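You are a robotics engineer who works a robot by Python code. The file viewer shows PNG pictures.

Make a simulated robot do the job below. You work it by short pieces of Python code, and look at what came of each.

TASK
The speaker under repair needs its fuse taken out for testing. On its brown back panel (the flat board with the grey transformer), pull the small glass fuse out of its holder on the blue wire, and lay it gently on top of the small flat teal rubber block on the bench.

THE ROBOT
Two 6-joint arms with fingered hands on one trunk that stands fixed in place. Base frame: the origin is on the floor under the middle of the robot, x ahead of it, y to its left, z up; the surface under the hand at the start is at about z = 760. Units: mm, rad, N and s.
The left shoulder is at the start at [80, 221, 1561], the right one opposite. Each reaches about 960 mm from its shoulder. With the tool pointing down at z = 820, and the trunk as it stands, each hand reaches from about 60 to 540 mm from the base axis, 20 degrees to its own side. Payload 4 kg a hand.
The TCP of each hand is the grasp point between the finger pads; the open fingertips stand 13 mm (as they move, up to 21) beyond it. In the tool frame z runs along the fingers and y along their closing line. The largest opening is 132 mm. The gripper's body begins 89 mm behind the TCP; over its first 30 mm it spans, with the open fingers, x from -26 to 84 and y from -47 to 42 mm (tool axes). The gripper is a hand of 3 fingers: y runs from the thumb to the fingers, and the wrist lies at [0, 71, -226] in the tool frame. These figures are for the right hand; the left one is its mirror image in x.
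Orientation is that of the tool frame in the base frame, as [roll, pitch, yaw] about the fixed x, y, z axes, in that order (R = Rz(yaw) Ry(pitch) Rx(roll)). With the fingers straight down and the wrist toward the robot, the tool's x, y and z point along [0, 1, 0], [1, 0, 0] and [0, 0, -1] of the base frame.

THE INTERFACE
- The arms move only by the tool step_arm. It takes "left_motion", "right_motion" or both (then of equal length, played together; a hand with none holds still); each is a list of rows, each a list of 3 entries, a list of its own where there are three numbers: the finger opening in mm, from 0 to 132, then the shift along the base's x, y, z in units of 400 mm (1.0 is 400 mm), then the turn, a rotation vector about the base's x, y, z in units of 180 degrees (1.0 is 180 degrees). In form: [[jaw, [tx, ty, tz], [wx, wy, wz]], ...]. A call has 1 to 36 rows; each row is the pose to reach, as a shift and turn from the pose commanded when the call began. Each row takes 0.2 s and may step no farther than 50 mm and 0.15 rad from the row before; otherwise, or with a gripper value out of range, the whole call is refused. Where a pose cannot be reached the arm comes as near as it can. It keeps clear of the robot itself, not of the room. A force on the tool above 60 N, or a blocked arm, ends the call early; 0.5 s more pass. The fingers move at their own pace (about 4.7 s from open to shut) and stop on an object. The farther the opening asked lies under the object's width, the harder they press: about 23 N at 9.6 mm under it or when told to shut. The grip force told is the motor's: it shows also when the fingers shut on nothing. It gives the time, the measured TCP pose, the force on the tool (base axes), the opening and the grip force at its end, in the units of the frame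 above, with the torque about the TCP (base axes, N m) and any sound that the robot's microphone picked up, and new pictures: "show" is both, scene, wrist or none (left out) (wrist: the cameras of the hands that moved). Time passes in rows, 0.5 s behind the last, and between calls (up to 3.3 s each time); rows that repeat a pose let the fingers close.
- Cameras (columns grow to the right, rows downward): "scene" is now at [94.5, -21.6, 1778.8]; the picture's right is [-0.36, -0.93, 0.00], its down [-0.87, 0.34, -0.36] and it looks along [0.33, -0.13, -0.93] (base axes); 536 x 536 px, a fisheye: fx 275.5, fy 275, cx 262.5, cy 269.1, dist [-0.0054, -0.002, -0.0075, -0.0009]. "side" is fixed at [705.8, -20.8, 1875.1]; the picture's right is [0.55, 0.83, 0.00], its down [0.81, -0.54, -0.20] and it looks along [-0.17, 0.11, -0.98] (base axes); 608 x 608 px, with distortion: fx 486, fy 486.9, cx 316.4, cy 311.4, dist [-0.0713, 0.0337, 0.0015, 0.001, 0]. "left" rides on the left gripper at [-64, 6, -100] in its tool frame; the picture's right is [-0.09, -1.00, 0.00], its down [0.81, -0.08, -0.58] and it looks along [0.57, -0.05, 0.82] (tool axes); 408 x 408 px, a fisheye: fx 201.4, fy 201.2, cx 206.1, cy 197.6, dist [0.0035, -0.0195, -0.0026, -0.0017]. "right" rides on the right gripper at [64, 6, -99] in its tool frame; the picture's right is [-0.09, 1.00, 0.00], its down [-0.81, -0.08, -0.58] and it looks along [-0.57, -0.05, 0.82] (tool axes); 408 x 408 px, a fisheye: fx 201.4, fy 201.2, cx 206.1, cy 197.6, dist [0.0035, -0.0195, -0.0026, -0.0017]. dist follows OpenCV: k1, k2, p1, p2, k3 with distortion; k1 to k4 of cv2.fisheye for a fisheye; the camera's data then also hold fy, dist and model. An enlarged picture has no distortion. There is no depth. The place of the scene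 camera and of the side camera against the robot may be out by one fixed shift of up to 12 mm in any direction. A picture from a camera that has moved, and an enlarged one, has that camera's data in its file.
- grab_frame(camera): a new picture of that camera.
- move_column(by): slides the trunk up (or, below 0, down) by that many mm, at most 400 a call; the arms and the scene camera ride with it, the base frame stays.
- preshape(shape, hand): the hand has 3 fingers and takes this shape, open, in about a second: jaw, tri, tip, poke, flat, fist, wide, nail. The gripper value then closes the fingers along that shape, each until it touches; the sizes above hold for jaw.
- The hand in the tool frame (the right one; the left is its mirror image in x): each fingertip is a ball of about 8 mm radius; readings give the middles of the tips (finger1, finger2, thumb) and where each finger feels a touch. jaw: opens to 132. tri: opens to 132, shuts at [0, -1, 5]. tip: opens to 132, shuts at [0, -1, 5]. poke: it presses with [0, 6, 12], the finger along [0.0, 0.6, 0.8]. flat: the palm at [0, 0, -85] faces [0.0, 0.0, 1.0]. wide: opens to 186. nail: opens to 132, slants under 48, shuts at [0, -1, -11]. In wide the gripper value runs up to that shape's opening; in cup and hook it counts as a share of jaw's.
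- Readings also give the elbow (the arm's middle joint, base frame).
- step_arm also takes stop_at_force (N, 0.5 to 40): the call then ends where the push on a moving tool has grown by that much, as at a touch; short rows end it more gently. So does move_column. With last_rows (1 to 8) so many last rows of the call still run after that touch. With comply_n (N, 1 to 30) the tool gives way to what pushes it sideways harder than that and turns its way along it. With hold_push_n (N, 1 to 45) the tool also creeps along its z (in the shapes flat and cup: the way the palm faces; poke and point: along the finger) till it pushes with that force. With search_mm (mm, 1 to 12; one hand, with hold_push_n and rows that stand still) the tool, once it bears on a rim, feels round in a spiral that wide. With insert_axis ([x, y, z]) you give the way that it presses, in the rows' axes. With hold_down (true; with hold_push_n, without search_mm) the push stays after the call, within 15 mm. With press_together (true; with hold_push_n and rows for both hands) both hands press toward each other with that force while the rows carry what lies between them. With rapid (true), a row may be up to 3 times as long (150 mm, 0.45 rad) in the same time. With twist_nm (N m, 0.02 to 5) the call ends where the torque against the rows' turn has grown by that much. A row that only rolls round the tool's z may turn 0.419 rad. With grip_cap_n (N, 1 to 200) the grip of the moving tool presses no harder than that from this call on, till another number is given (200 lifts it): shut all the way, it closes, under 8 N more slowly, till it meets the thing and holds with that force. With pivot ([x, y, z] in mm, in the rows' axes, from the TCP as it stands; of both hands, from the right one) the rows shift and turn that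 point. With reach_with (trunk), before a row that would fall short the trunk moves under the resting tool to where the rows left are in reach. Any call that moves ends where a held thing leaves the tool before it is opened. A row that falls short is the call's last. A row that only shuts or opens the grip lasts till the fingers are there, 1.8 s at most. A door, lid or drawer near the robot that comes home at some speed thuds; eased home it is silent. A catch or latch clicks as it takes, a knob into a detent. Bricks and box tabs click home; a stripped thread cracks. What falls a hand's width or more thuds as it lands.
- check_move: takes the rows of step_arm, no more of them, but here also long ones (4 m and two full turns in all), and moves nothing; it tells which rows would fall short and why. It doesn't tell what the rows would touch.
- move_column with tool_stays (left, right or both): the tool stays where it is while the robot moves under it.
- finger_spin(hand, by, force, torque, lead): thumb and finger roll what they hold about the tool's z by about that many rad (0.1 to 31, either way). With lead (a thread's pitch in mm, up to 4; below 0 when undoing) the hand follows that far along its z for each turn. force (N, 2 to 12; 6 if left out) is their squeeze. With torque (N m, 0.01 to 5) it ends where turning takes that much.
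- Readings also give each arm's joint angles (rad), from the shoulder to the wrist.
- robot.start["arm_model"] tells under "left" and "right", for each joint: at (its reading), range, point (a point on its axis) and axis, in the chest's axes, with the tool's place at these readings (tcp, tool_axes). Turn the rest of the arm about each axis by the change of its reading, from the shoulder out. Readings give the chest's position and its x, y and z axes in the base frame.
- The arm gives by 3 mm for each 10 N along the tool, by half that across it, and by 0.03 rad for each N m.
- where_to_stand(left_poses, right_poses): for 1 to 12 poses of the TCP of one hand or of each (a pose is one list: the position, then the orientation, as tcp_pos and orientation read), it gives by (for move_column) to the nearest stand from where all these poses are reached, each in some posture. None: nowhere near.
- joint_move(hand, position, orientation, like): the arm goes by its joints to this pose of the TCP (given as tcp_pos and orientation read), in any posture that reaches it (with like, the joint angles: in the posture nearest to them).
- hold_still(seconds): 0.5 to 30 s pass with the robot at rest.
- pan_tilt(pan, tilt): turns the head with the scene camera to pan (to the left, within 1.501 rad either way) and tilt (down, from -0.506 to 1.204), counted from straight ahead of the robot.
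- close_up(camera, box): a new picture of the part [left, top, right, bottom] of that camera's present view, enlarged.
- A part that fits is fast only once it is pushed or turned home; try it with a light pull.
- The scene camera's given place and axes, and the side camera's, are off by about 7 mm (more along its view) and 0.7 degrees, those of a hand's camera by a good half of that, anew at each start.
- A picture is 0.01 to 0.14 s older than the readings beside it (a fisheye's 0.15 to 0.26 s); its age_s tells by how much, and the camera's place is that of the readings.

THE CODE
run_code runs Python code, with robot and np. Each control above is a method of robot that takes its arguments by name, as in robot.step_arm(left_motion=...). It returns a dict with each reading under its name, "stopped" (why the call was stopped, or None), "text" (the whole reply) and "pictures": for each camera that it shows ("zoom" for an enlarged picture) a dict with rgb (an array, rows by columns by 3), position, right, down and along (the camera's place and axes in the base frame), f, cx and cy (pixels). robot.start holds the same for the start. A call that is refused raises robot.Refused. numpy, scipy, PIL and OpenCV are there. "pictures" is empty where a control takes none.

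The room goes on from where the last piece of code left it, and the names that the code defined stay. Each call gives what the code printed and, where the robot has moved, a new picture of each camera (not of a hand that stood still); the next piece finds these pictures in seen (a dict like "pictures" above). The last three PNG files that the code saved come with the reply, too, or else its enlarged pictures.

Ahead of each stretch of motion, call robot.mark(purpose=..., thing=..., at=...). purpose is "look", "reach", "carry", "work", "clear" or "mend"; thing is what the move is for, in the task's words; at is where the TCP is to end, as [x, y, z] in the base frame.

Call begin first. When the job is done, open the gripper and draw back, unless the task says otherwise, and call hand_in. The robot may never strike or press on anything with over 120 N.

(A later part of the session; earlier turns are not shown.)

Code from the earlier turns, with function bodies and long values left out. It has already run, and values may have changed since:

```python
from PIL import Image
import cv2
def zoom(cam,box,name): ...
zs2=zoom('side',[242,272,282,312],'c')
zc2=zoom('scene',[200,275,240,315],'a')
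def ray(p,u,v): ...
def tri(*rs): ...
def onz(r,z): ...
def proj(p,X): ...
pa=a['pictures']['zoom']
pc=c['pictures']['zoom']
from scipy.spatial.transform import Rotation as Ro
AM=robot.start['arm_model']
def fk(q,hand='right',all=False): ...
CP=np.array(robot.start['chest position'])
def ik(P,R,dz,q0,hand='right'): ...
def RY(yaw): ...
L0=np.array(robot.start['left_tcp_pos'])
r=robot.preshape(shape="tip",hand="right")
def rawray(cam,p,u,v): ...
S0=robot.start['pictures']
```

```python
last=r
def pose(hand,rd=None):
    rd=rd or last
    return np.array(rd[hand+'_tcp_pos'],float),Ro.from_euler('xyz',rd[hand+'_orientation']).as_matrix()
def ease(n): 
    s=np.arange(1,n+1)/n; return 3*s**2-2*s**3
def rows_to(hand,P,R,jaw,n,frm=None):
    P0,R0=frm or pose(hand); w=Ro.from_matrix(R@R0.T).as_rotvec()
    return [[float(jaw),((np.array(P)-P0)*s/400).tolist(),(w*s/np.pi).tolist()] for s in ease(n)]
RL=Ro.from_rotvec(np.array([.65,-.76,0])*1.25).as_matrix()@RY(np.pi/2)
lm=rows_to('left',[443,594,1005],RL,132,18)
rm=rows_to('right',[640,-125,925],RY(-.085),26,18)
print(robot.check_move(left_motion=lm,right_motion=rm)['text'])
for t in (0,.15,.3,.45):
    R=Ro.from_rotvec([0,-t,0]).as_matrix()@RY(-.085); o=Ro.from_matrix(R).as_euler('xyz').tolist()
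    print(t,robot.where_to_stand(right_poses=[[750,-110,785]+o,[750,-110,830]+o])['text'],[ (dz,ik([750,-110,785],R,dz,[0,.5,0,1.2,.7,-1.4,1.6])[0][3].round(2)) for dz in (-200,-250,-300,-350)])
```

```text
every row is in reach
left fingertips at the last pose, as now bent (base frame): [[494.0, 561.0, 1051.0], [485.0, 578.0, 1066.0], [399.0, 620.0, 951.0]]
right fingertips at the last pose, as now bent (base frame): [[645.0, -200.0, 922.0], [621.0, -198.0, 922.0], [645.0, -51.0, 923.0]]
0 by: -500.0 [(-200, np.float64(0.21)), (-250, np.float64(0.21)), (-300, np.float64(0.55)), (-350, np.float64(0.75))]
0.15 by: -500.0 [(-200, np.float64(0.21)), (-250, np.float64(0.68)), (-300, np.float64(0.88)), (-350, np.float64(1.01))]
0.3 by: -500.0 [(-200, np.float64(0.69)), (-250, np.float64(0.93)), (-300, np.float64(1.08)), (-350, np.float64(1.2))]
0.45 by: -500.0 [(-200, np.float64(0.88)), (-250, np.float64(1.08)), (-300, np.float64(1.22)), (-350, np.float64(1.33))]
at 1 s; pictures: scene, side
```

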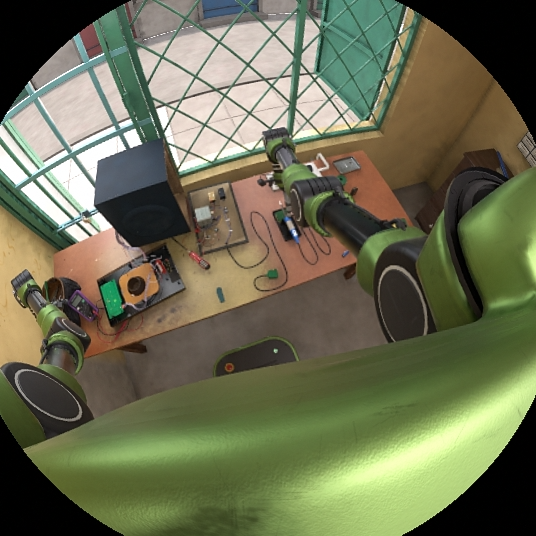

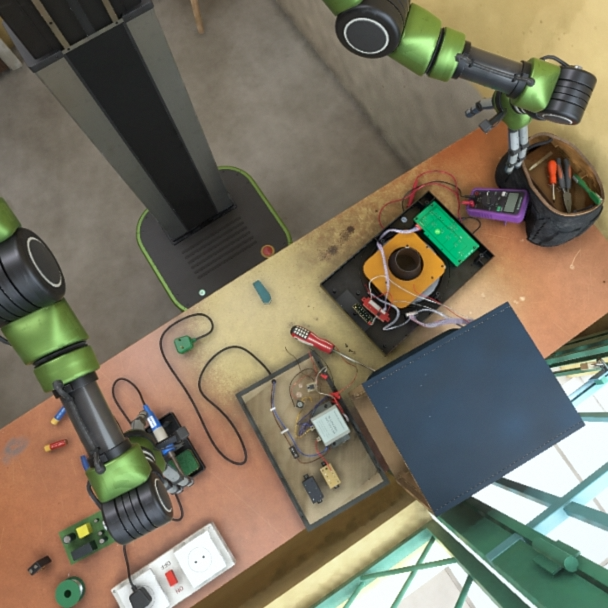

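```python
robot.mark(purpose="reach",thing="glass fuse",at=[640,-125,925])
last=robot.step_arm(left_motion=lm,right_motion=rm); print(last['text'])
```

```text
time: 5.8
left_tcp_pos: [441.5, 591.1, 1006.8]
left_orientation: [1.978, -0.663, 2.018]
left_contact_force: [0.4, -0.7, -0.6]
left_ft_torque: [0.03, -0.03, -0.01]
left_opening: 131.7
left_grasp_force: 0.0
left_shape: jaw
left_fingertips: [[-11.8, 73.9, 4.8], [12.3, 73.9, 5.6], [-0.1, -74.7, 4.5]]
left_joint angles: [0.716, -0.162, 0.0, 1.682, -0.55, -0.908, -0.225]
left_elbow: [64.3, 206.8, 1183.0]
right_tcp_pos: [638.9, -125.8, 927.5]
right_orientation: [3.138, 0.0, -0.085]
right_contact_force: [-0.1, 0.0, 0.7]
right_ft_torque: [-0.01, 0.01, 0.0]
right_opening: 25.7
right_grasp_force: 0.0
right_shape: tip
right_fingertips: [[11.8, 21.0, 5.2], [-12.9, 20.9, 5.2], [0.0, -22.1, 3.8]]
right_joint angles: [-0.045, 0.531, 0.0, 0.848, 0.71, -1.339, 1.545]
right_elbow: [304.3, -210.7, 1257.3]
left joints allow a turn about the tool's z of: [1.92, -3.665]
right joints allow a turn about the tool's z of: [1.222, -0.524]
trunk travel left (down, up): [-813.0, 27.0]
chest position: [5.2, 1.1, 1560.2]
chest axes: [[1.0, 0.0, -0.0022], [0.0, 1.0, -0.0005], [0.0022, 0.0005, 1.0]]
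head pan, tilt: [-0.37, 1.201]
at 6 s; pictures: scene, right, left, side
```

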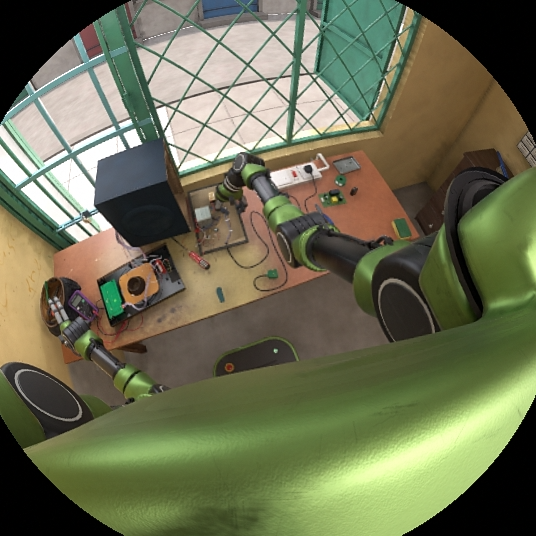

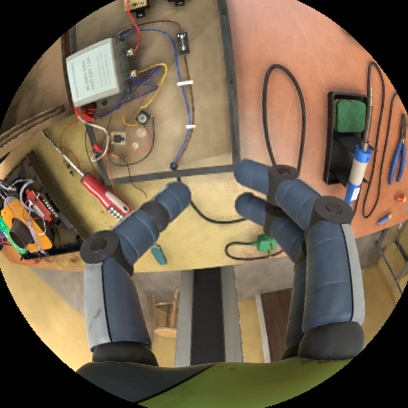

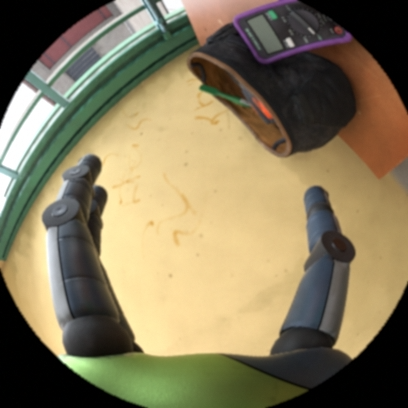

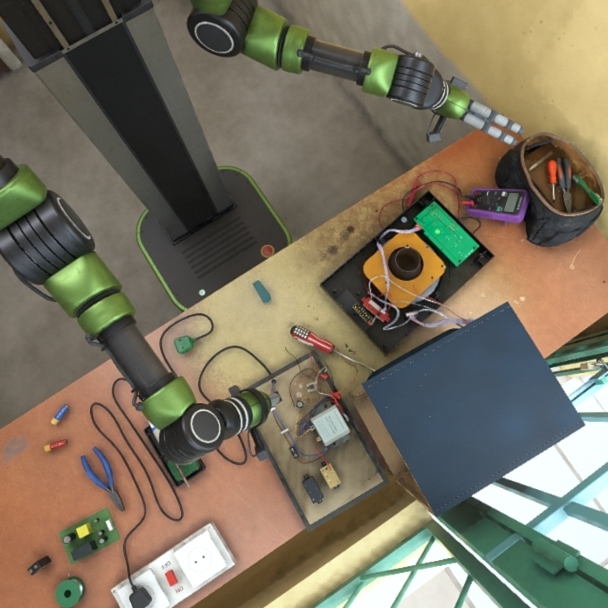

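```python
rd1=last; W1=seen['right']
w1=zoom('right',[163,23,203,63],'a')
w1t=zoom('right',[150,140,290,250],'b')
w1b=zoom('right',[140,235,180,275],'c')
for p in (w1,w1t,w1b): print(p['rgb'].shape,{k:v for k,v in p.items() if k!='rgb'})
def big(p,box,s,name):
    im=Image.fromarray(p['rgb']).crop(box); im.resize((im.width*s,im.height*s),Image.BICUBIC).save(name+'.png')
big(w1,(104,104,304,304),5,'a'); big(w1t,(0,0,408,408),2,'b')
ax=np.array([np.cos(-.085),np.sin(-.085),0])
for roll in (-.5,-.35,-.2,-.1,0,.1,.2,.35,.5):
    R=Ro.from_rotvec(ax*roll).as_matrix()@RY(-1.31)
    print(roll,'toolx',R[:,0])
    for dz in (-200,-250,-320):
        print('   ',dz,*ik([750,-116,785],R,dz,[0,.5,0,1.2,.3,-1.,2.6]))
```

```text
(408, 408, 3) {'position': array([ 701.8, -137.3, 1025.4]), 'right': array([-0.18, -0.98,  0.  ]), 'down': array([-0.81,  0.15,  0.57]), 'along': array([-0.56,  0.1 , -0.82]), 'f': 921.4, 'cx': 352.9, 'cy': 1139.1, 'age_s': 0.179}
(408, 408, 3) {'position': array([ 701.8, -137.3, 1025.4]), 'right': array([-0.18, -0.98,  0.  ]), 'down': array([-0.81,  0.15,  0.57]), 'along': array([-0.56,  0.1 , -0.82]), 'f': 543.1, 'cx': 159.8, 'cy': 211.9, 'age_s': 0.179}
(408, 408, 3) {'position': array([ 701.8, -137.3, 1025.4]), 'right': array([-0.18, -0.98,  0.  ]), 'down': array([-0.81,  0.15,  0.57]), 'along': array([-0.56,  0.1 , -0.82]), 'f': 1522.0, 'cx': 577.6, 'cy': -261.1, 'age_s': 0.179}
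-0.5 toolx [ 0.27 -0.85  0.45]
    -200 [-0.26  0.74  0.    0.66 -0.33 -0.83  3.  ] 54.25478711929863
    -250 [-0.27  0.74  0.    0.79 -0.35 -0.97  3.  ] 40.82817638357033
    -320 [-0.29  0.77  0.    0.93 -0.38 -1.15  3.  ] 23.446911851933937
-0.35 toolx [ 0.26 -0.91  0.32]
    -200 [-0.22  0.76  0.    0.63 -0.2  -0.78  3.  ] 37.15693214282577
    -250 [-0.23  0.74  0.    0.81 -0.22 -0.94  3.  ] 27.9707985366016
    -320 [-0.25  0.74  0.    0.99 -0.24 -1.13  3.  ] 16.423763014763274
-0.2 toolx [ 0.26 -0.95  0.19]
    -200 [-0.19  0.77  0.    0.6  -0.08 -0.73  3.  ] 18.97729322792113
    -250 [-0.2   0.72  0.    0.84 -0.09 -0.92  3.  ] 15.131074390034485
    -320 [-0.2   0.72  0.    1.04 -0.1  -1.12  3.  ] 10.316578287757897
-0.1 toolx [ 0.26 -0.96  0.09]
    -200 [-0.17  0.76  0.    0.62  0.   -0.71  3.  ] 6.620428828887574
    -250 [-0.17  0.7   0.    0.87 -0.   -0.9   3.  ] 6.640652454765133
    -320 [-0.17  0.7   0.    1.08 -0.   -1.11  3.  ] 6.499192994038969
0 toolx [ 0.26 -0.97  0.  ]
    -200 [-0.14  0.73  0.    0.67  0.11 -0.71  2.97] 1.3881343272579942e-12
    -250 [-0.14  0.68  0.    0.9   0.1  -0.89  2.99] 4.0154607542022567e-13
    -320 [-0.14  0.68  0.    1.1   0.09 -1.09  3.  ] 2.652454032801533
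0.1 toolx [ 0.26 -0.96 -0.09]
    -200 [-0.11  0.71  0.    0.7   0.27 -0.7   2.88] 4.0921187159154534e-13
    -250 [-0.11  0.66  0.    0.92  0.22 -0.88  2.94] 9.491927669702273e-12
    -320 [-0.11  0.67  0.    1.12  0.2  -1.08  3.  ] 1.2518647802838912e-12
0.2 toolx [ 0.26 -0.95 -0.19]
    -200 [-0.07  0.69  0.    0.7   0.43 -0.7   2.79] 2.653827353184088e-13
    -250 [-0.07  0.65  0.    0.93  0.36 -0.87  2.89] 1.120000960636925e-10
    -320 [-0.07  0.65  0.    1.13  0.31 -1.06  2.97] 1.7234008750461247e-11
0.35 toolx [ 0.26 -0.91 -0.32]
    -200 [-0.02  0.69  0.    0.67  0.68 -0.69  2.64] 3.4241640985551026e-13
    -250 [-0.02  0.64  0.    0.91  0.56 -0.85  2.8 ] 2.435427147220641e-13
    -320 [-0.02  0.63  0.    1.13  0.49 -1.03  2.93] 2.4360990703660986e-12
0.5 toolx [ 0.27 -0.85 -0.45]
    -200 [ 0.03  0.72  0.    0.57  0.96 -0.69  2.45] 2.1362209054924252e-13
    -250 [ 0.03  0.64  0.    0.86  0.79 -0.83  2.69] 2.9882429798082314e-13
    -320 [ 0.03  0.62  0.    1.1   0.67 -1.    2.87] 1.2958085622538132e-10
at 6 s; pictures: c.png, a.png, b.png
```

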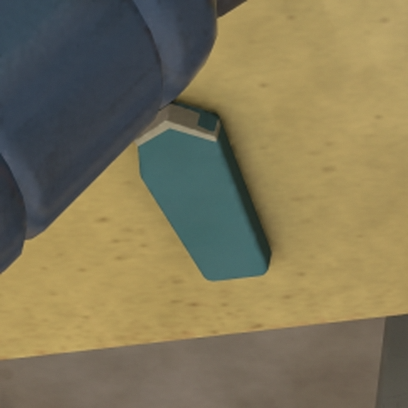

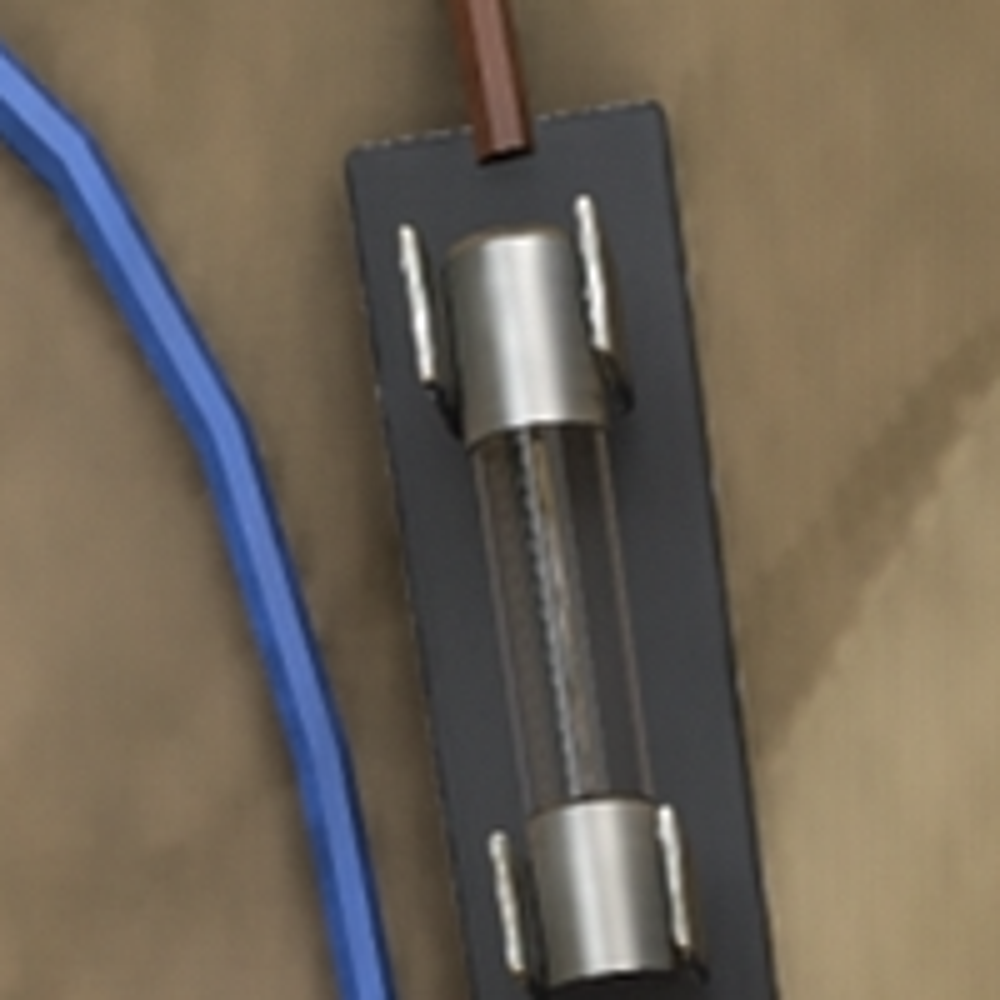

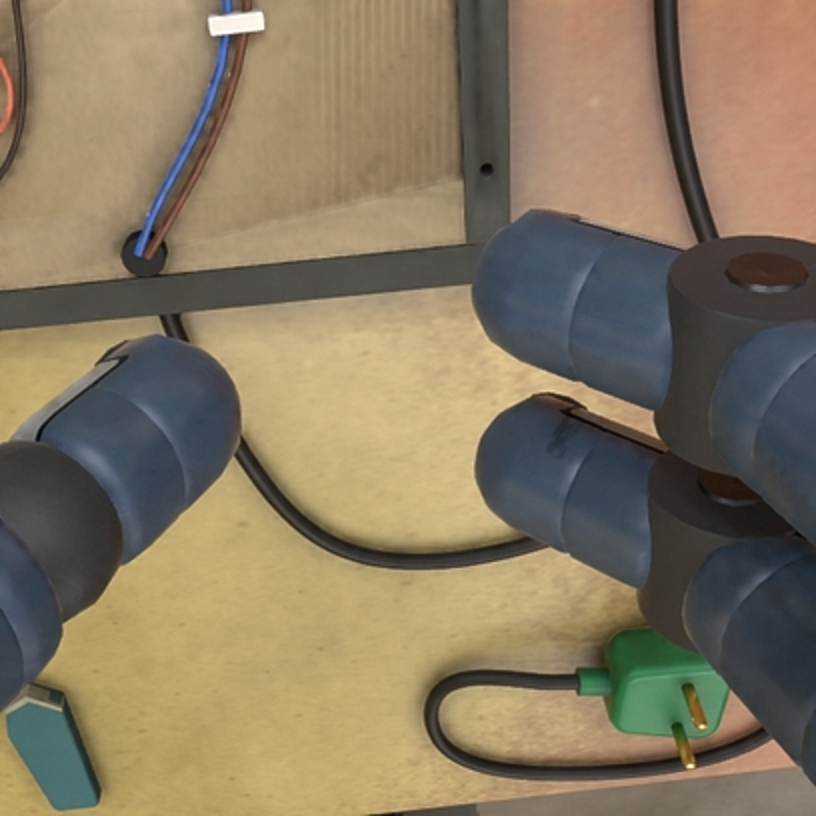

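```python
big(w1,(120,100,320,370),4,'a')
np.set_printoptions(precision=3)
rA=ray(w1,104+525/5,104+330/5); rB=ray(w1,104+605/5,104+895/5)
for z in (770,780,790,800):
    A=onz(rA,z);B=onz(rB,z);print(z,A,B,np.linalg.norm(A-B),np.arctan2(*(A-B)[[1,0]]))
print('grommet',tri(ray(w1t,72,127),ray(pc,326,465)),tri(ray(w1t,72,127),ray(pa,149,103)))
print('panel corner, hand cam x2',tri(rawray('right',S0['right'],171,27),rawray('right',W1,240,170)))
print('plug, hand cam x2',tri(rawray('right',S0['right'],74,80),rawray('right',W1,266,244)))
print('iron tip, hand cam x2',tri(rawray('right',S0['right'],274,151),rawray('right',W1,369,80)))
print('block c2',tri(ray(w1b,207,279),ray(zs2,257,129)),tri(ray(w1b,207,279),ray(zc2,277,320)))
for dz in (-180,-200,-220):
    for P in ([700,-120,880],[745,-122,830],[748,-122,785],[748,-122,770]):
        print(dz,P,*ik(P,RY(-1.281),dz,[0,.5,0,1.2,.3,-1.,2.6]))
    for yaw in (-.4,-.1,.3): print('  block',yaw,*ik([420,25,772],RY(yaw),dz,[-.5,0,0,1.8,.5,-1.3,2.2]))
```

```text
770 [ 757.452 -119.436  770.   ] [ 741.11  -118.314  770.   ] 16.380566873247965 -0.06856403810093775
780 [ 755.273 -120.135  780.   ] [ 739.571 -119.057  780.   ] 15.739197770928287 -0.06856403810093656
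790 [ 753.094 -120.835  790.   ] [ 738.032 -119.8    790.   ] 15.0978286686085 -0.06856403810093767
800 [ 750.915 -121.534  800.   ] [ 736.493 -120.544  800.   ] 14.456459566288597 -0.06856403810093745
grommet (array([599.237, -71.538, 794.951]), [np.float64(5.780949102777029), np.float64(5.780949102776936)]) (array([592.164, -67.702, 774.079]), [np.float64(5.505327460446339), np.float64(5.50532746044624)])
panel corner, hand cam x2 (array([ 575.926, -162.007,  788.075]), [np.float64(2.257328026439618), np.float64(2.257328026439592)])
plug, hand cam x2 (array([ 423.096, -197.772,  790.784]), [np.float64(2.8035773904366956), np.float64(2.8035773904367773)])
iron tip, hand cam x2 (array([ 696.347, -340.262,  818.067]), [np.float64(0.8015318004255425), np.float64(0.8015318004255052)])
block c2 (array([375.3  ,  28.871, 773.258]), [np.float64(6.523154726043621), np.float64(6.5231547260437015)]) (array([381.672,  25.561, 780.575]), [np.float64(6.386894703345614), np.float64(6.3868947033455825)])
-180 [700, -120, 880] [-0.147  0.51   0.     1.269  0.104 -1.088  2.984] 4.04103702671678e-13
-180 [745, -122, 830] [-0.133  0.672  0.     0.847  0.137 -0.832  2.929] 2.9155759298460453e-13
-180 [748, -122, 785] [-0.132  0.754  0.     0.563  0.172 -0.632  2.881] 5.293231822335785e-13
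-180 [748, -122, 770] [-0.132  0.814  0.     0.399  0.201 -0.53   2.846] 9.60120725030065e-13
  block -0.4 [-0.527 -0.054  0.     1.715  0.445 -1.113  2.412] 7.000653287683268e-12
  block -0.1 [-0.488 -0.013  0.     1.672  0.593 -1.279  2.095] 3.797759314645522e-13
  block 0.3 [-0.461  0.057  0.     1.592  0.688 -1.528  1.745] 5.760137344918933e-13
-200 [700, -120, 880] [-0.147  0.517  0.     1.316  0.101 -1.142  2.99 ] 3.406775888434202e-13
-200 [745, -122, 830] [-0.133  0.661  0.     0.925  0.129 -0.899  2.94 ] 3.998816337467726e-13
-200 [748, -122, 785] [-0.132  0.713  0.     0.699  0.153 -0.726  2.906] 5.209873730800235e-13
-200 [748, -122, 770] [-0.132  0.741  0.     0.602  0.166 -0.658  2.888] 4.836236975364682e-13
  block -0.4 [-0.527 -0.053  0.     1.773  0.433 -1.165  2.439] 1.8384954418799604e-11
  block -0.1 [-0.488 -0.012  0.     1.729  0.584 -1.328  2.129] 8.69586419193994e-12
  block 0.3 [-0.461  0.057  0.     1.65   0.687 -1.573  1.782] 4.3346928020694586e-13
-220 [700, -120, 880] [-0.147  0.528  0.     1.358  0.099 -1.194  2.995] 2.0446808479942331e-13
-220 [745, -122, 830] [-0.133  0.656  0.     0.992  0.123 -0.96   2.95 ] 1.5198854984113887e-12
-220 [748, -122, 785] [-0.132  0.69   0.     0.801  0.141 -0.804  2.922] 1.6664683427736234e-13
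-220 [748, -122, 770] [-0.132  0.706  0.     0.727  0.149 -0.747  2.91 ] 3.822653847768805e-13
  block -0.4 [-0.527 -0.05   0.     1.828  0.424 -1.218  2.465] 5.597026525453548e-13
  block -0.1 [-0.487 -0.009  0.     1.784  0.577 -1.376  2.161] 3.157910884296163e-13
  block 0.3 [-0.461  0.06   0.     1.705  0.688 -1.618  1.818] 5.652430390811481e-13
at 6 s; pictures: a.png
```

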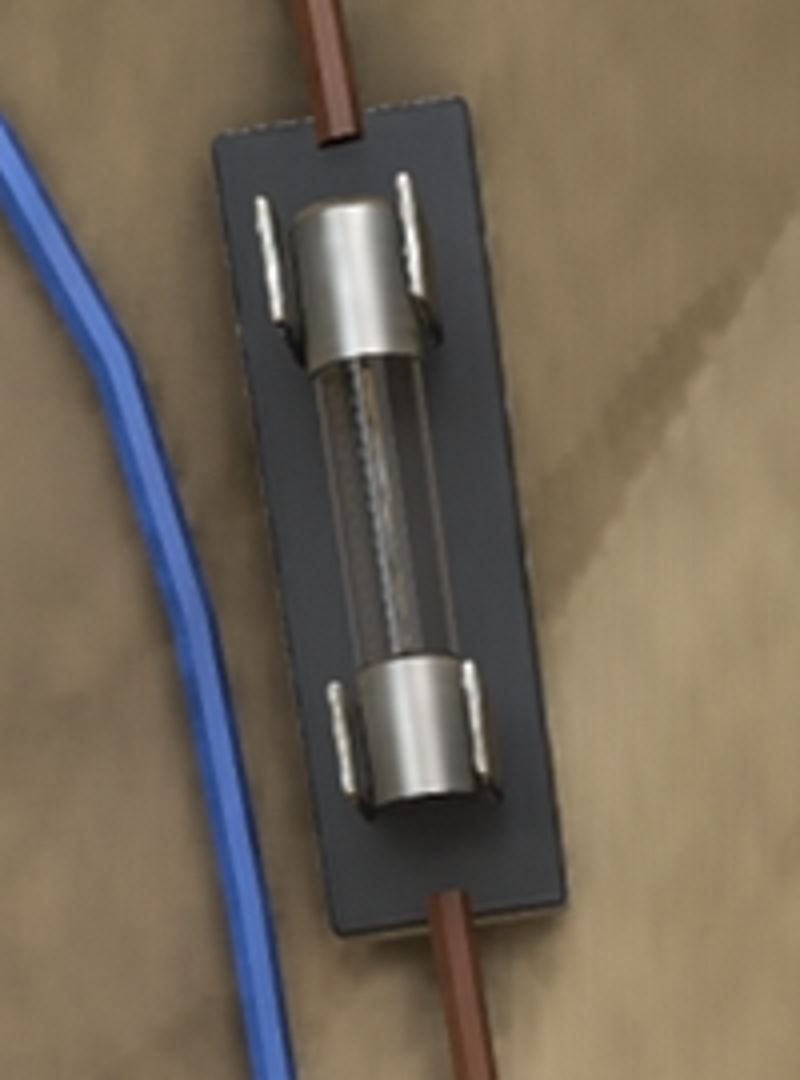

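```python
robot.mark(purpose="reach",thing="glass fuse",at=[639,-126,927])
last=robot.move_column(by=-200,tool_stays="both"); print(last['text'])
rm=rows_to('right',[742,-126,835],RY(-1.275),26,14)
print(robot.check_move(right_motion=rm)['text'])
print(robot.check_move(right_motion=rm+rows_to('right',[747,-127,785],RY(-1.275),26,1))['text'])
```

```text
time: 9.3
left_tcp_pos: [441.7, 592.6, 1006.6]
left_orientation: [1.979, -0.663, 2.018]
left_contact_force: [0.1, -0.8, 0.0]
left_ft_torque: [0.01, -0.01, -0.03]
left_opening: 131.7
left_grasp_force: 0.0
left_shape: jaw
left_fingertips: [[-11.8, 73.9, 4.8], [12.3, 73.9, 5.6], [-0.1, -74.7, 4.5]]
left_joint angles: [0.717, -0.091, 0.0, 2.208, -0.428, -1.44, -0.525]
left_elbow: [82.2, 221.7, 987.5]
right_tcp_pos: [639.1, -126.2, 927.2]
right_orientation: [3.138, 0.0, -0.085]
right_contact_force: [-0.2, -0.3, -0.5]
right_ft_torque: [0.01, 0.02, 0.01]
right_opening: 25.7
right_grasp_force: 0.1
right_shape: tip
right_fingertips: [[11.8, 21.0, 5.2], [-12.9, 20.9, 5.2], [0.0, -22.1, 3.8]]
right_joint angles: [-0.045, 0.527, 0.0, 1.447, 0.709, -1.794, 1.929]
right_elbow: [301.5, -213.7, 1057.1]
trunk travel left (down, up): [-613.0, 227.0]
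chest position: [3.4, 0.8, 1360.2]
chest axes: [[1.0, 0.0, -0.0024], [0.0, 1.0, -0.0005], [0.0024, 0.0005, 1.0]]
head pan, tilt: [-0.37, 1.201]
every row is in reach
right fingertips at the last pose, as now bent (base frame): [[726.0, -143.0, 829.0], [719.0, -120.0, 829.0], [763.0, -119.0, 831.0]]
every row is in reach
right fingertips at the last pose, as now bent (base frame): [[731.0, -144.0, 779.0], [724.0, -121.0, 779.0], [768.0, -120.0, 781.0]]
at 9 s; pictures: scene, side
```

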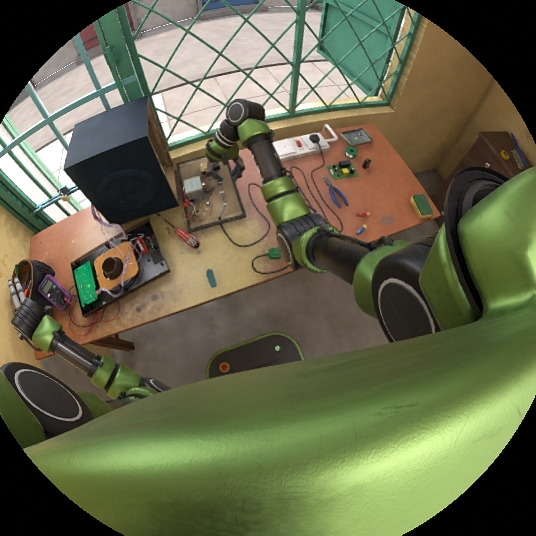

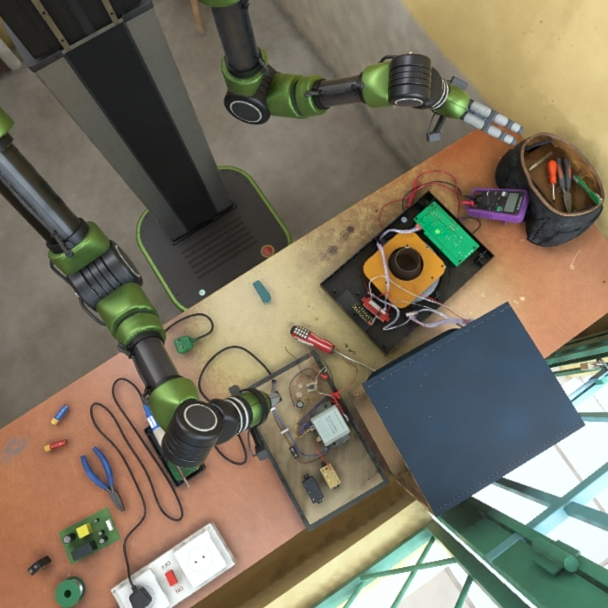

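```python
robot.mark(purpose="reach",thing="glass fuse",at=[743,-126.5,832])
rm=rows_to('right',[743,-126.5,832],RY(-1.275),26,14)
last=robot.step_arm(right_motion=rm); print(last['text'])
```

```text
time: 12.4
left_tcp_pos: [440.4, 592.7, 1007.4]
left_orientation: [1.977, -0.664, 2.021]
left_contact_force: [-0.1, -0.6, 0.1]
left_ft_torque: [0.01, 0.0, -0.01]
left_opening: 131.7
left_grasp_force: 0.0
left_shape: jaw
left_fingertips: [[-11.8, 73.9, 4.8], [12.3, 73.9, 5.6], [-0.1, -74.7, 4.5]]
left_joint angles: [0.717, -0.093, 0.0, 2.208, -0.428, -1.438, -0.525]
left_elbow: [82.2, 221.7, 987.5]
right_tcp_pos: [742.0, -125.8, 831.1]
right_orientation: [-3.139, -0.004, -1.274]
right_contact_force: [-0.2, 0.1, -0.2]
right_ft_torque: [-0.01, -0.02, -0.02]
right_opening: 25.7
right_grasp_force: 0.0
right_shape: tip
right_fingertips: [[11.8, 21.0, 5.2], [-12.9, 20.9, 5.2], [0.0, -22.1, 3.8]]
right_joint angles: [-0.124, 0.637, 0.0, 0.974, 0.136, -0.922, 2.923]
right_elbow: [330.5, -188.7, 1079.4]
right joints allow a turn about the tool's z of: [0.0, -1.047]
trunk travel left (down, up): [-613.0, 227.0]
chest position: [3.7, 1.0, 1360.3]
chest axes: [[1.0, 0.0, -0.0025], [0.0, 1.0, -0.0006], [0.0025, 0.0006, 1.0]]
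head pan, tilt: [-0.37, 1.201]
at 12 s; pictures: scene, right, side
```

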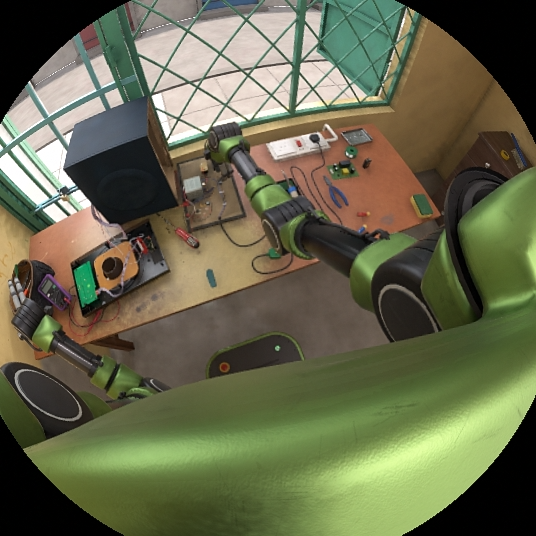

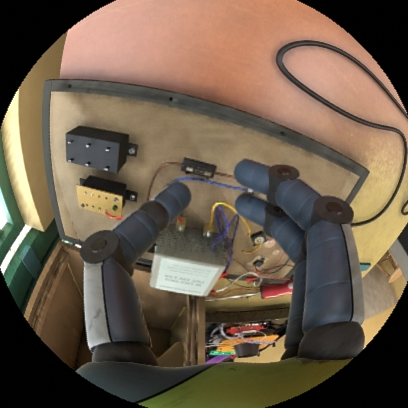

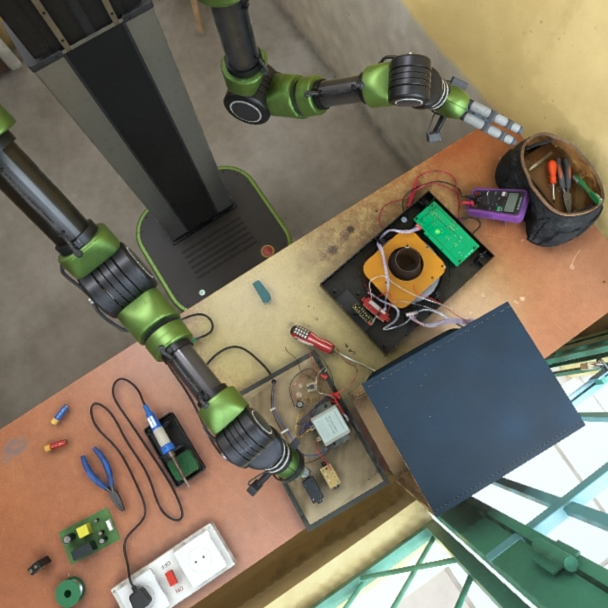

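```python
rd2=last; W2=seen['right']
w2=zoom('right',[175,143,223,191],'a')
w2t=zoom('right',[160,135,270,245],'b')
s2=zoom('scene',[200,165,240,205],'c')
for p in (w2,w2t,s2): print(p['rgb'].shape,{k:v for k,v in p.items() if k!='rgb'})
big(w2,(80,110,330,290),5,'a'); big(w2t,(0,0,408,408),3,'b'); big(s2,(100,100,436,436),3,'c')
```

```text
(408, 408, 3) {'position': array([ 755.5, -189.1,  930.5]), 'right': array([-0.979, -0.203, -0.002]), 'down': array([-0.167,  0.803,  0.571]), 'along': array([-0.115,  0.56 , -0.821]), 'f': 1522.0, 'cx': 259.7, 'cy': 442.6, 'age_s': 0.168}
(408, 408, 3) {'position': array([ 755.5, -189.1,  930.5]), 'right': array([-0.979, -0.203, -0.002]), 'down': array([-0.167,  0.803,  0.571]), 'along': array([-0.115,  0.56 , -0.821]), 'f': 700.5, 'cx': 169.1, 'cy': 233.5, 'age_s': 0.168}
(536, 536, 3) {'position': array([  92.9,  -21.9, 1579.6]), 'right': array([-0.362, -0.932,  0.002]), 'down': array([-0.87 ,  0.337, -0.36 ]), 'along': array([ 0.336, -0.132, -0.933]), 'f': 1999.5, 'cx': 594.2, 'cy': 911.5, 'age_s': 0.174}
at 12 s; pictures: a.png, b.png, c.png
```

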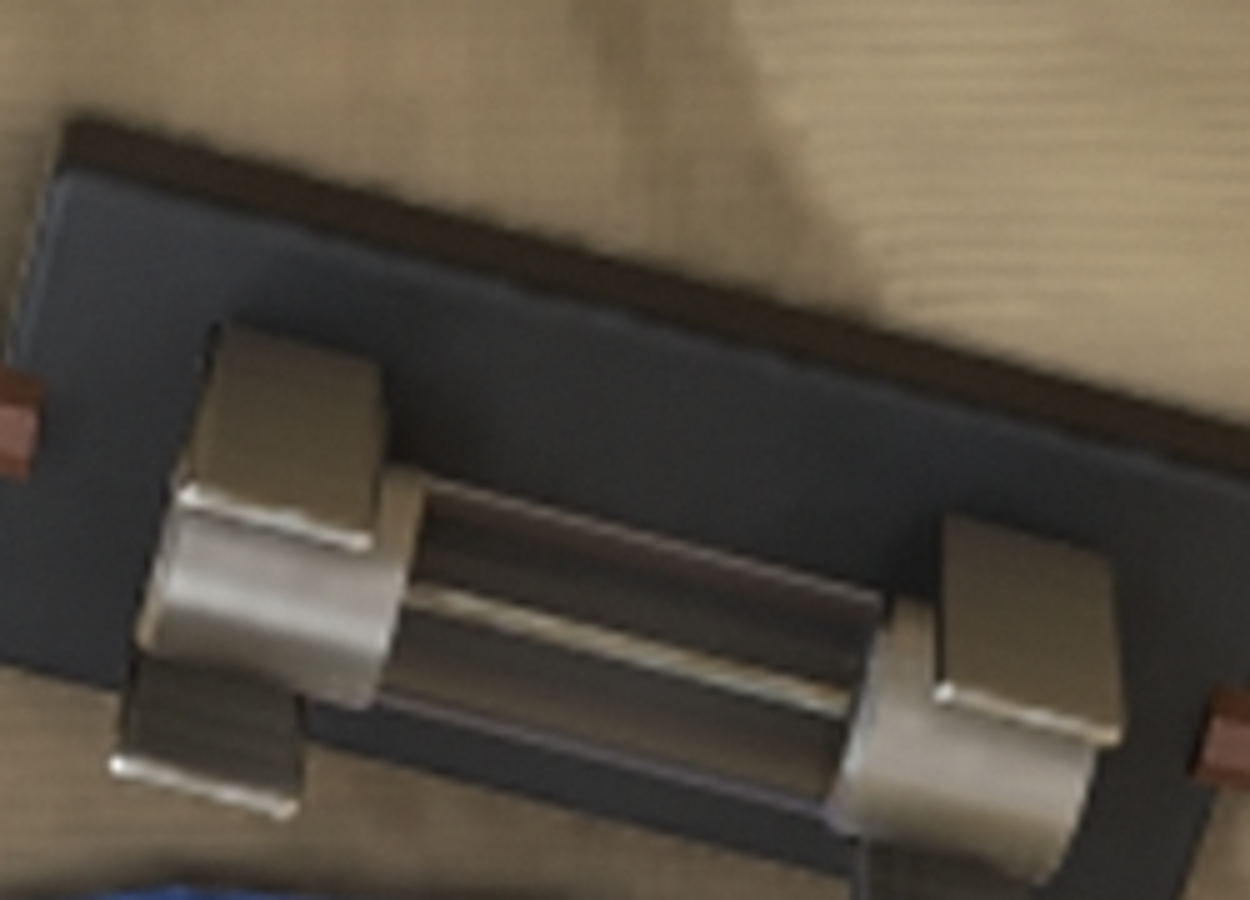

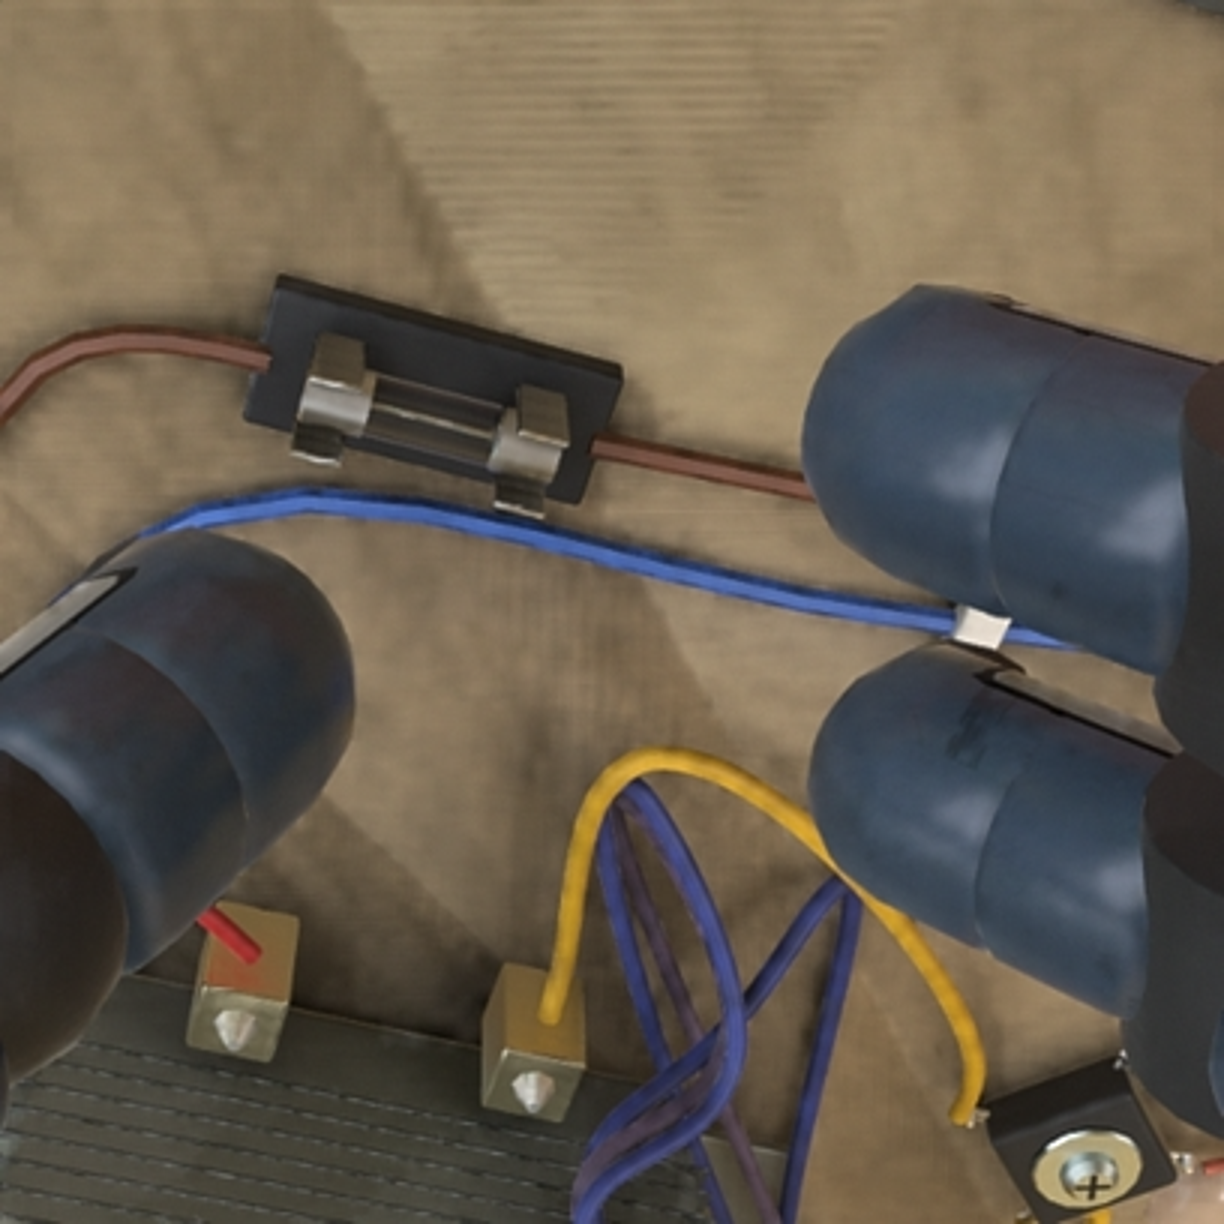

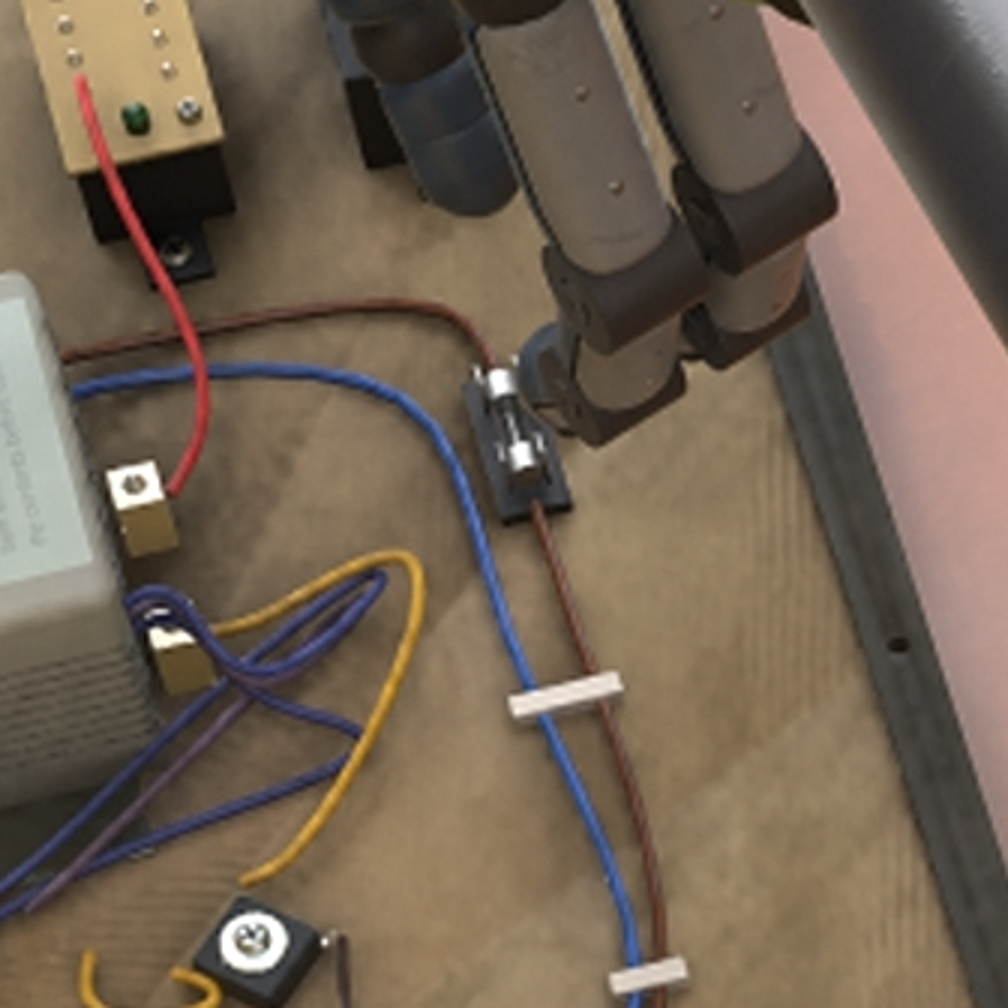

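```python
def px(off,s,u,v): return (off[0]+(u+.5)/s-.5, off[1]+(v+.5)/s-.5)
f1=lambda u,v:(w1,)+px((120,100),4,u,v)
f2=lambda u,v:(w2,)+px((80,110),5,u,v)
f2t=lambda u,v:(w2t,)+px((0,0),3,u,v)
obs={'b++':[f1(214,136),f2t(243,418)],'b+-':[f1(465,98),f2(60,172)],'b--':[f1(567,903),f2t(623,380)],'b-+':[f1(334,935),f2t(581,504)],
'c+-o':[f1(402,175),f2(183,493)],'c+-i':[f1(419,296),f2(370,543)],'c++o':[f1(261,198),f2(113,765)],'c++i':[f1(279,320),f2(295,810)],
'c--i':[f1(468,662),f2(937,692)],'c--o':[f1(483,770),f2(1118,738)],'c-+i':[f1(334,684),f2t(495,505)],'c-+o':[f1(350,792),f2t(544,517)]}
for k,v in obs.items(): print(k,*tri(*[ray(*o) for o in v]))
P,R=pose('right')
im=cv2.resize(w2t['rgb'],None,fx=3,fy=3,interpolation=cv2.INTER_CUBIC).copy()
for t in last['right_fingertips']:
    X=P+R@np.array(t); u=proj(w2t,X); d=(X-w2t['position'])@w2t['along']; print(X,u*3,8*w2t['f']/d*3)
    cv2.circle(im,tuple(int(x) for x in u*3+1),int(8*w2t['f']/d*3),(255,0,0),1)
Image.fromarray(im).save('a.png')
print(R.T@(w2t['position']-P),R.T@w2t['along'],R.T@w2t['right'])
```

```text
b++ [ 759.456 -115.394  790.69 ] [np.float64(1.0909509489562903), np.float64(1.0909509489564084)]
b+- [ 758.409 -126.555  791.713] [np.float64(1.1629813306680417), np.float64(1.1629813306680177)]
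b-- [ 732.225 -124.269  790.162] [np.float64(1.573343815654934), np.float64(1.5733438156549784)]
b-+ [ 733.011 -113.015  789.588] [np.float64(1.3495186963433359), np.float64(1.3495186963431571)]
c+-o [ 755.023 -123.645  798.589] [np.float64(1.1334983263330505), np.float64(1.1334983263332181)]
c+-i [ 751.352 -123.395  798.665] [np.float64(1.156599967545293), np.float64(1.1565999675451168)]
c++o [ 755.476 -117.524  798.483] [np.float64(1.1363112840882825), np.float64(1.1363112840885596)]
c++i [ 751.821 -117.206  798.319] [np.float64(1.1663318587610334), np.float64(1.1663318587610358)]
c--i [ 739.891 -122.386  798.182] [np.float64(1.352187804402096), np.float64(1.352187804402202)]
c--o [ 736.235 -122.131  798.173] [np.float64(1.3545491236574254), np.float64(1.3545491236573302)]
c-+i [ 740.314 -116.227  797.972] [np.float64(1.3509143858049308), np.float64(1.3509143858046082)]
c-+o [ 736.648 -115.936  797.884] [np.float64(1.346459223582148), np.float64(1.3464592235821178)]
[ 725.388 -143.242  825.893] [879.449 373.545] 146.2251598200396
[ 718.26  -119.593  825.794] [874.299 737.132] 130.2146436046628
[ 763.147 -119.348  827.357] [140.062 629.158] 136.88338292772437
[ 64.878   5.346 -99.155] [-0.572 -0.052  0.819] [-0.093  0.996 -0.001]
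at 12 s; pictures: a.png
```

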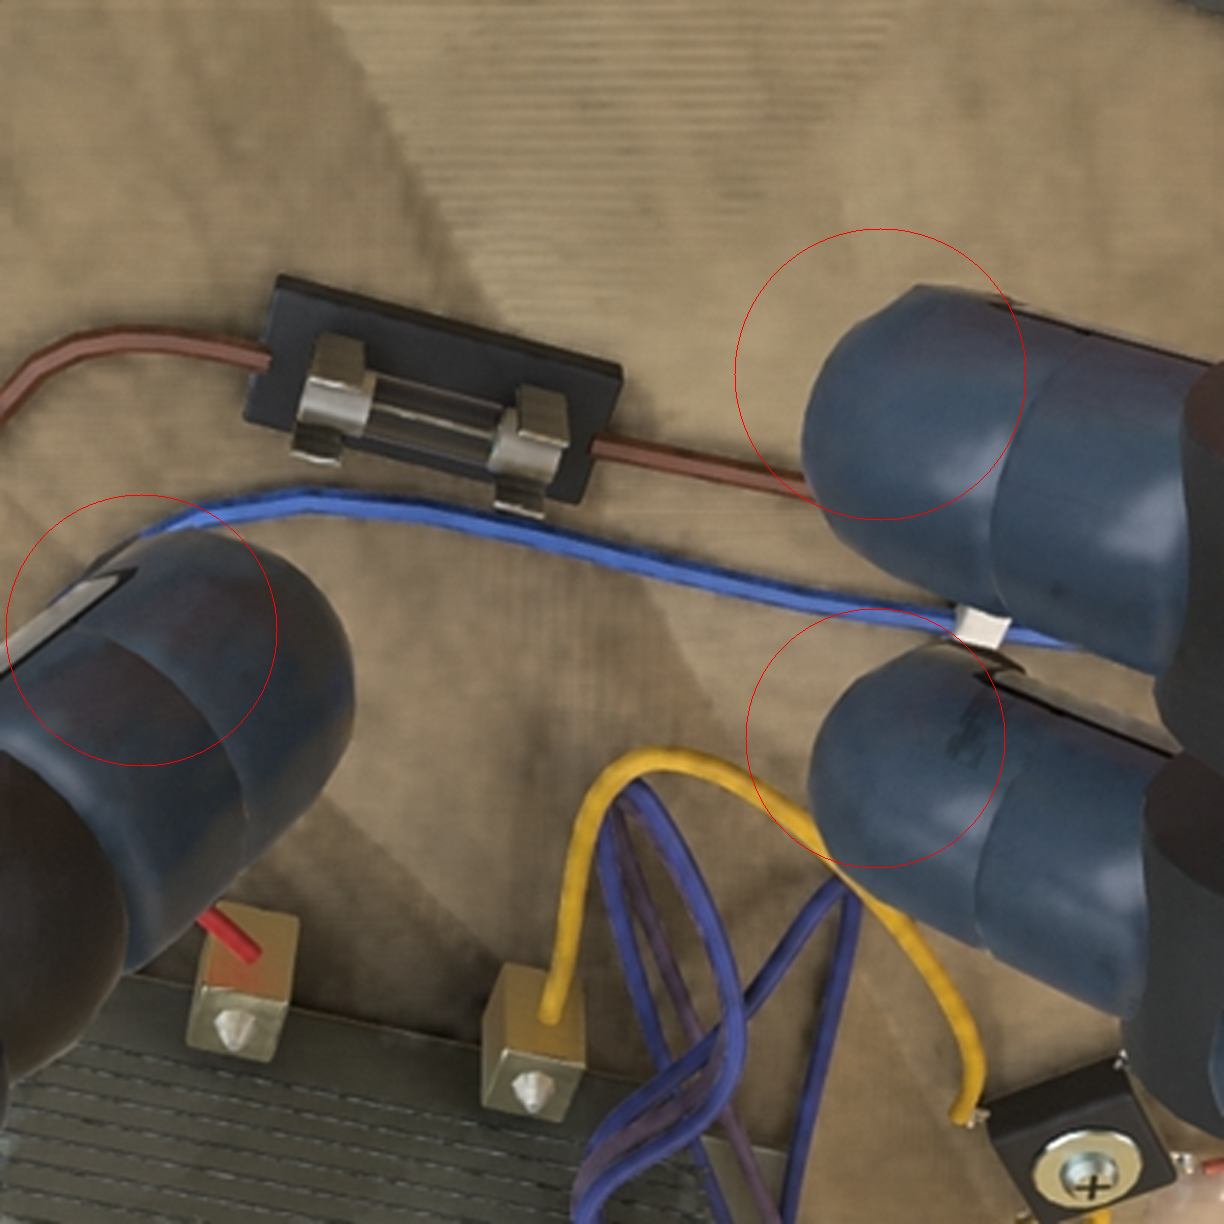

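```python
Kh=np.array([[201.4,0,206.1],[0,201.2,197.6],[0,0,1]]);Dh=np.array([0.0035,-0.0195,-0.0026,-0.0017])
def topdown(p,z,x0,x1,y0,y1,res):
    xs=np.arange(x1,x0,-res); ys=np.arange(y1,y0,-res)
    G=np.stack(np.broadcast_arrays(xs[:,None],ys[None,:],z),-1).astype(float)
    M=np.array([p['right'],p['down'],p['along']]); c=(G-p['position'])@M.T
    rr=np.hypot(c[...,0],c[...,1]); th=np.arctan2(rr,c[...,2]); td=th*(1+Dh[0]*th**2+Dh[1]*th**4+Dh[2]*th**6+Dh[3]*th**8)
    u=(Kh[0,0]*td*c[...,0]/rr+Kh[0,2]).astype(np.float32); v=(Kh[1,1]*td*c[...,1]/rr+Kh[1,2]).astype(np.float32)
    return cv2.remap(p['rgb'],u,v,cv2.INTER_CUBIC),u,v
W0=S0['right']
TD=[topdown(p,787,380,900,-400,60,.5) for p in (W0,W1,W2)]
for n,t in zip('abc',TD): Image.fromarray(t[0]).save(n+'.png')
```

```text
at 12 s; pictures: a.png, b.png, c.png
```

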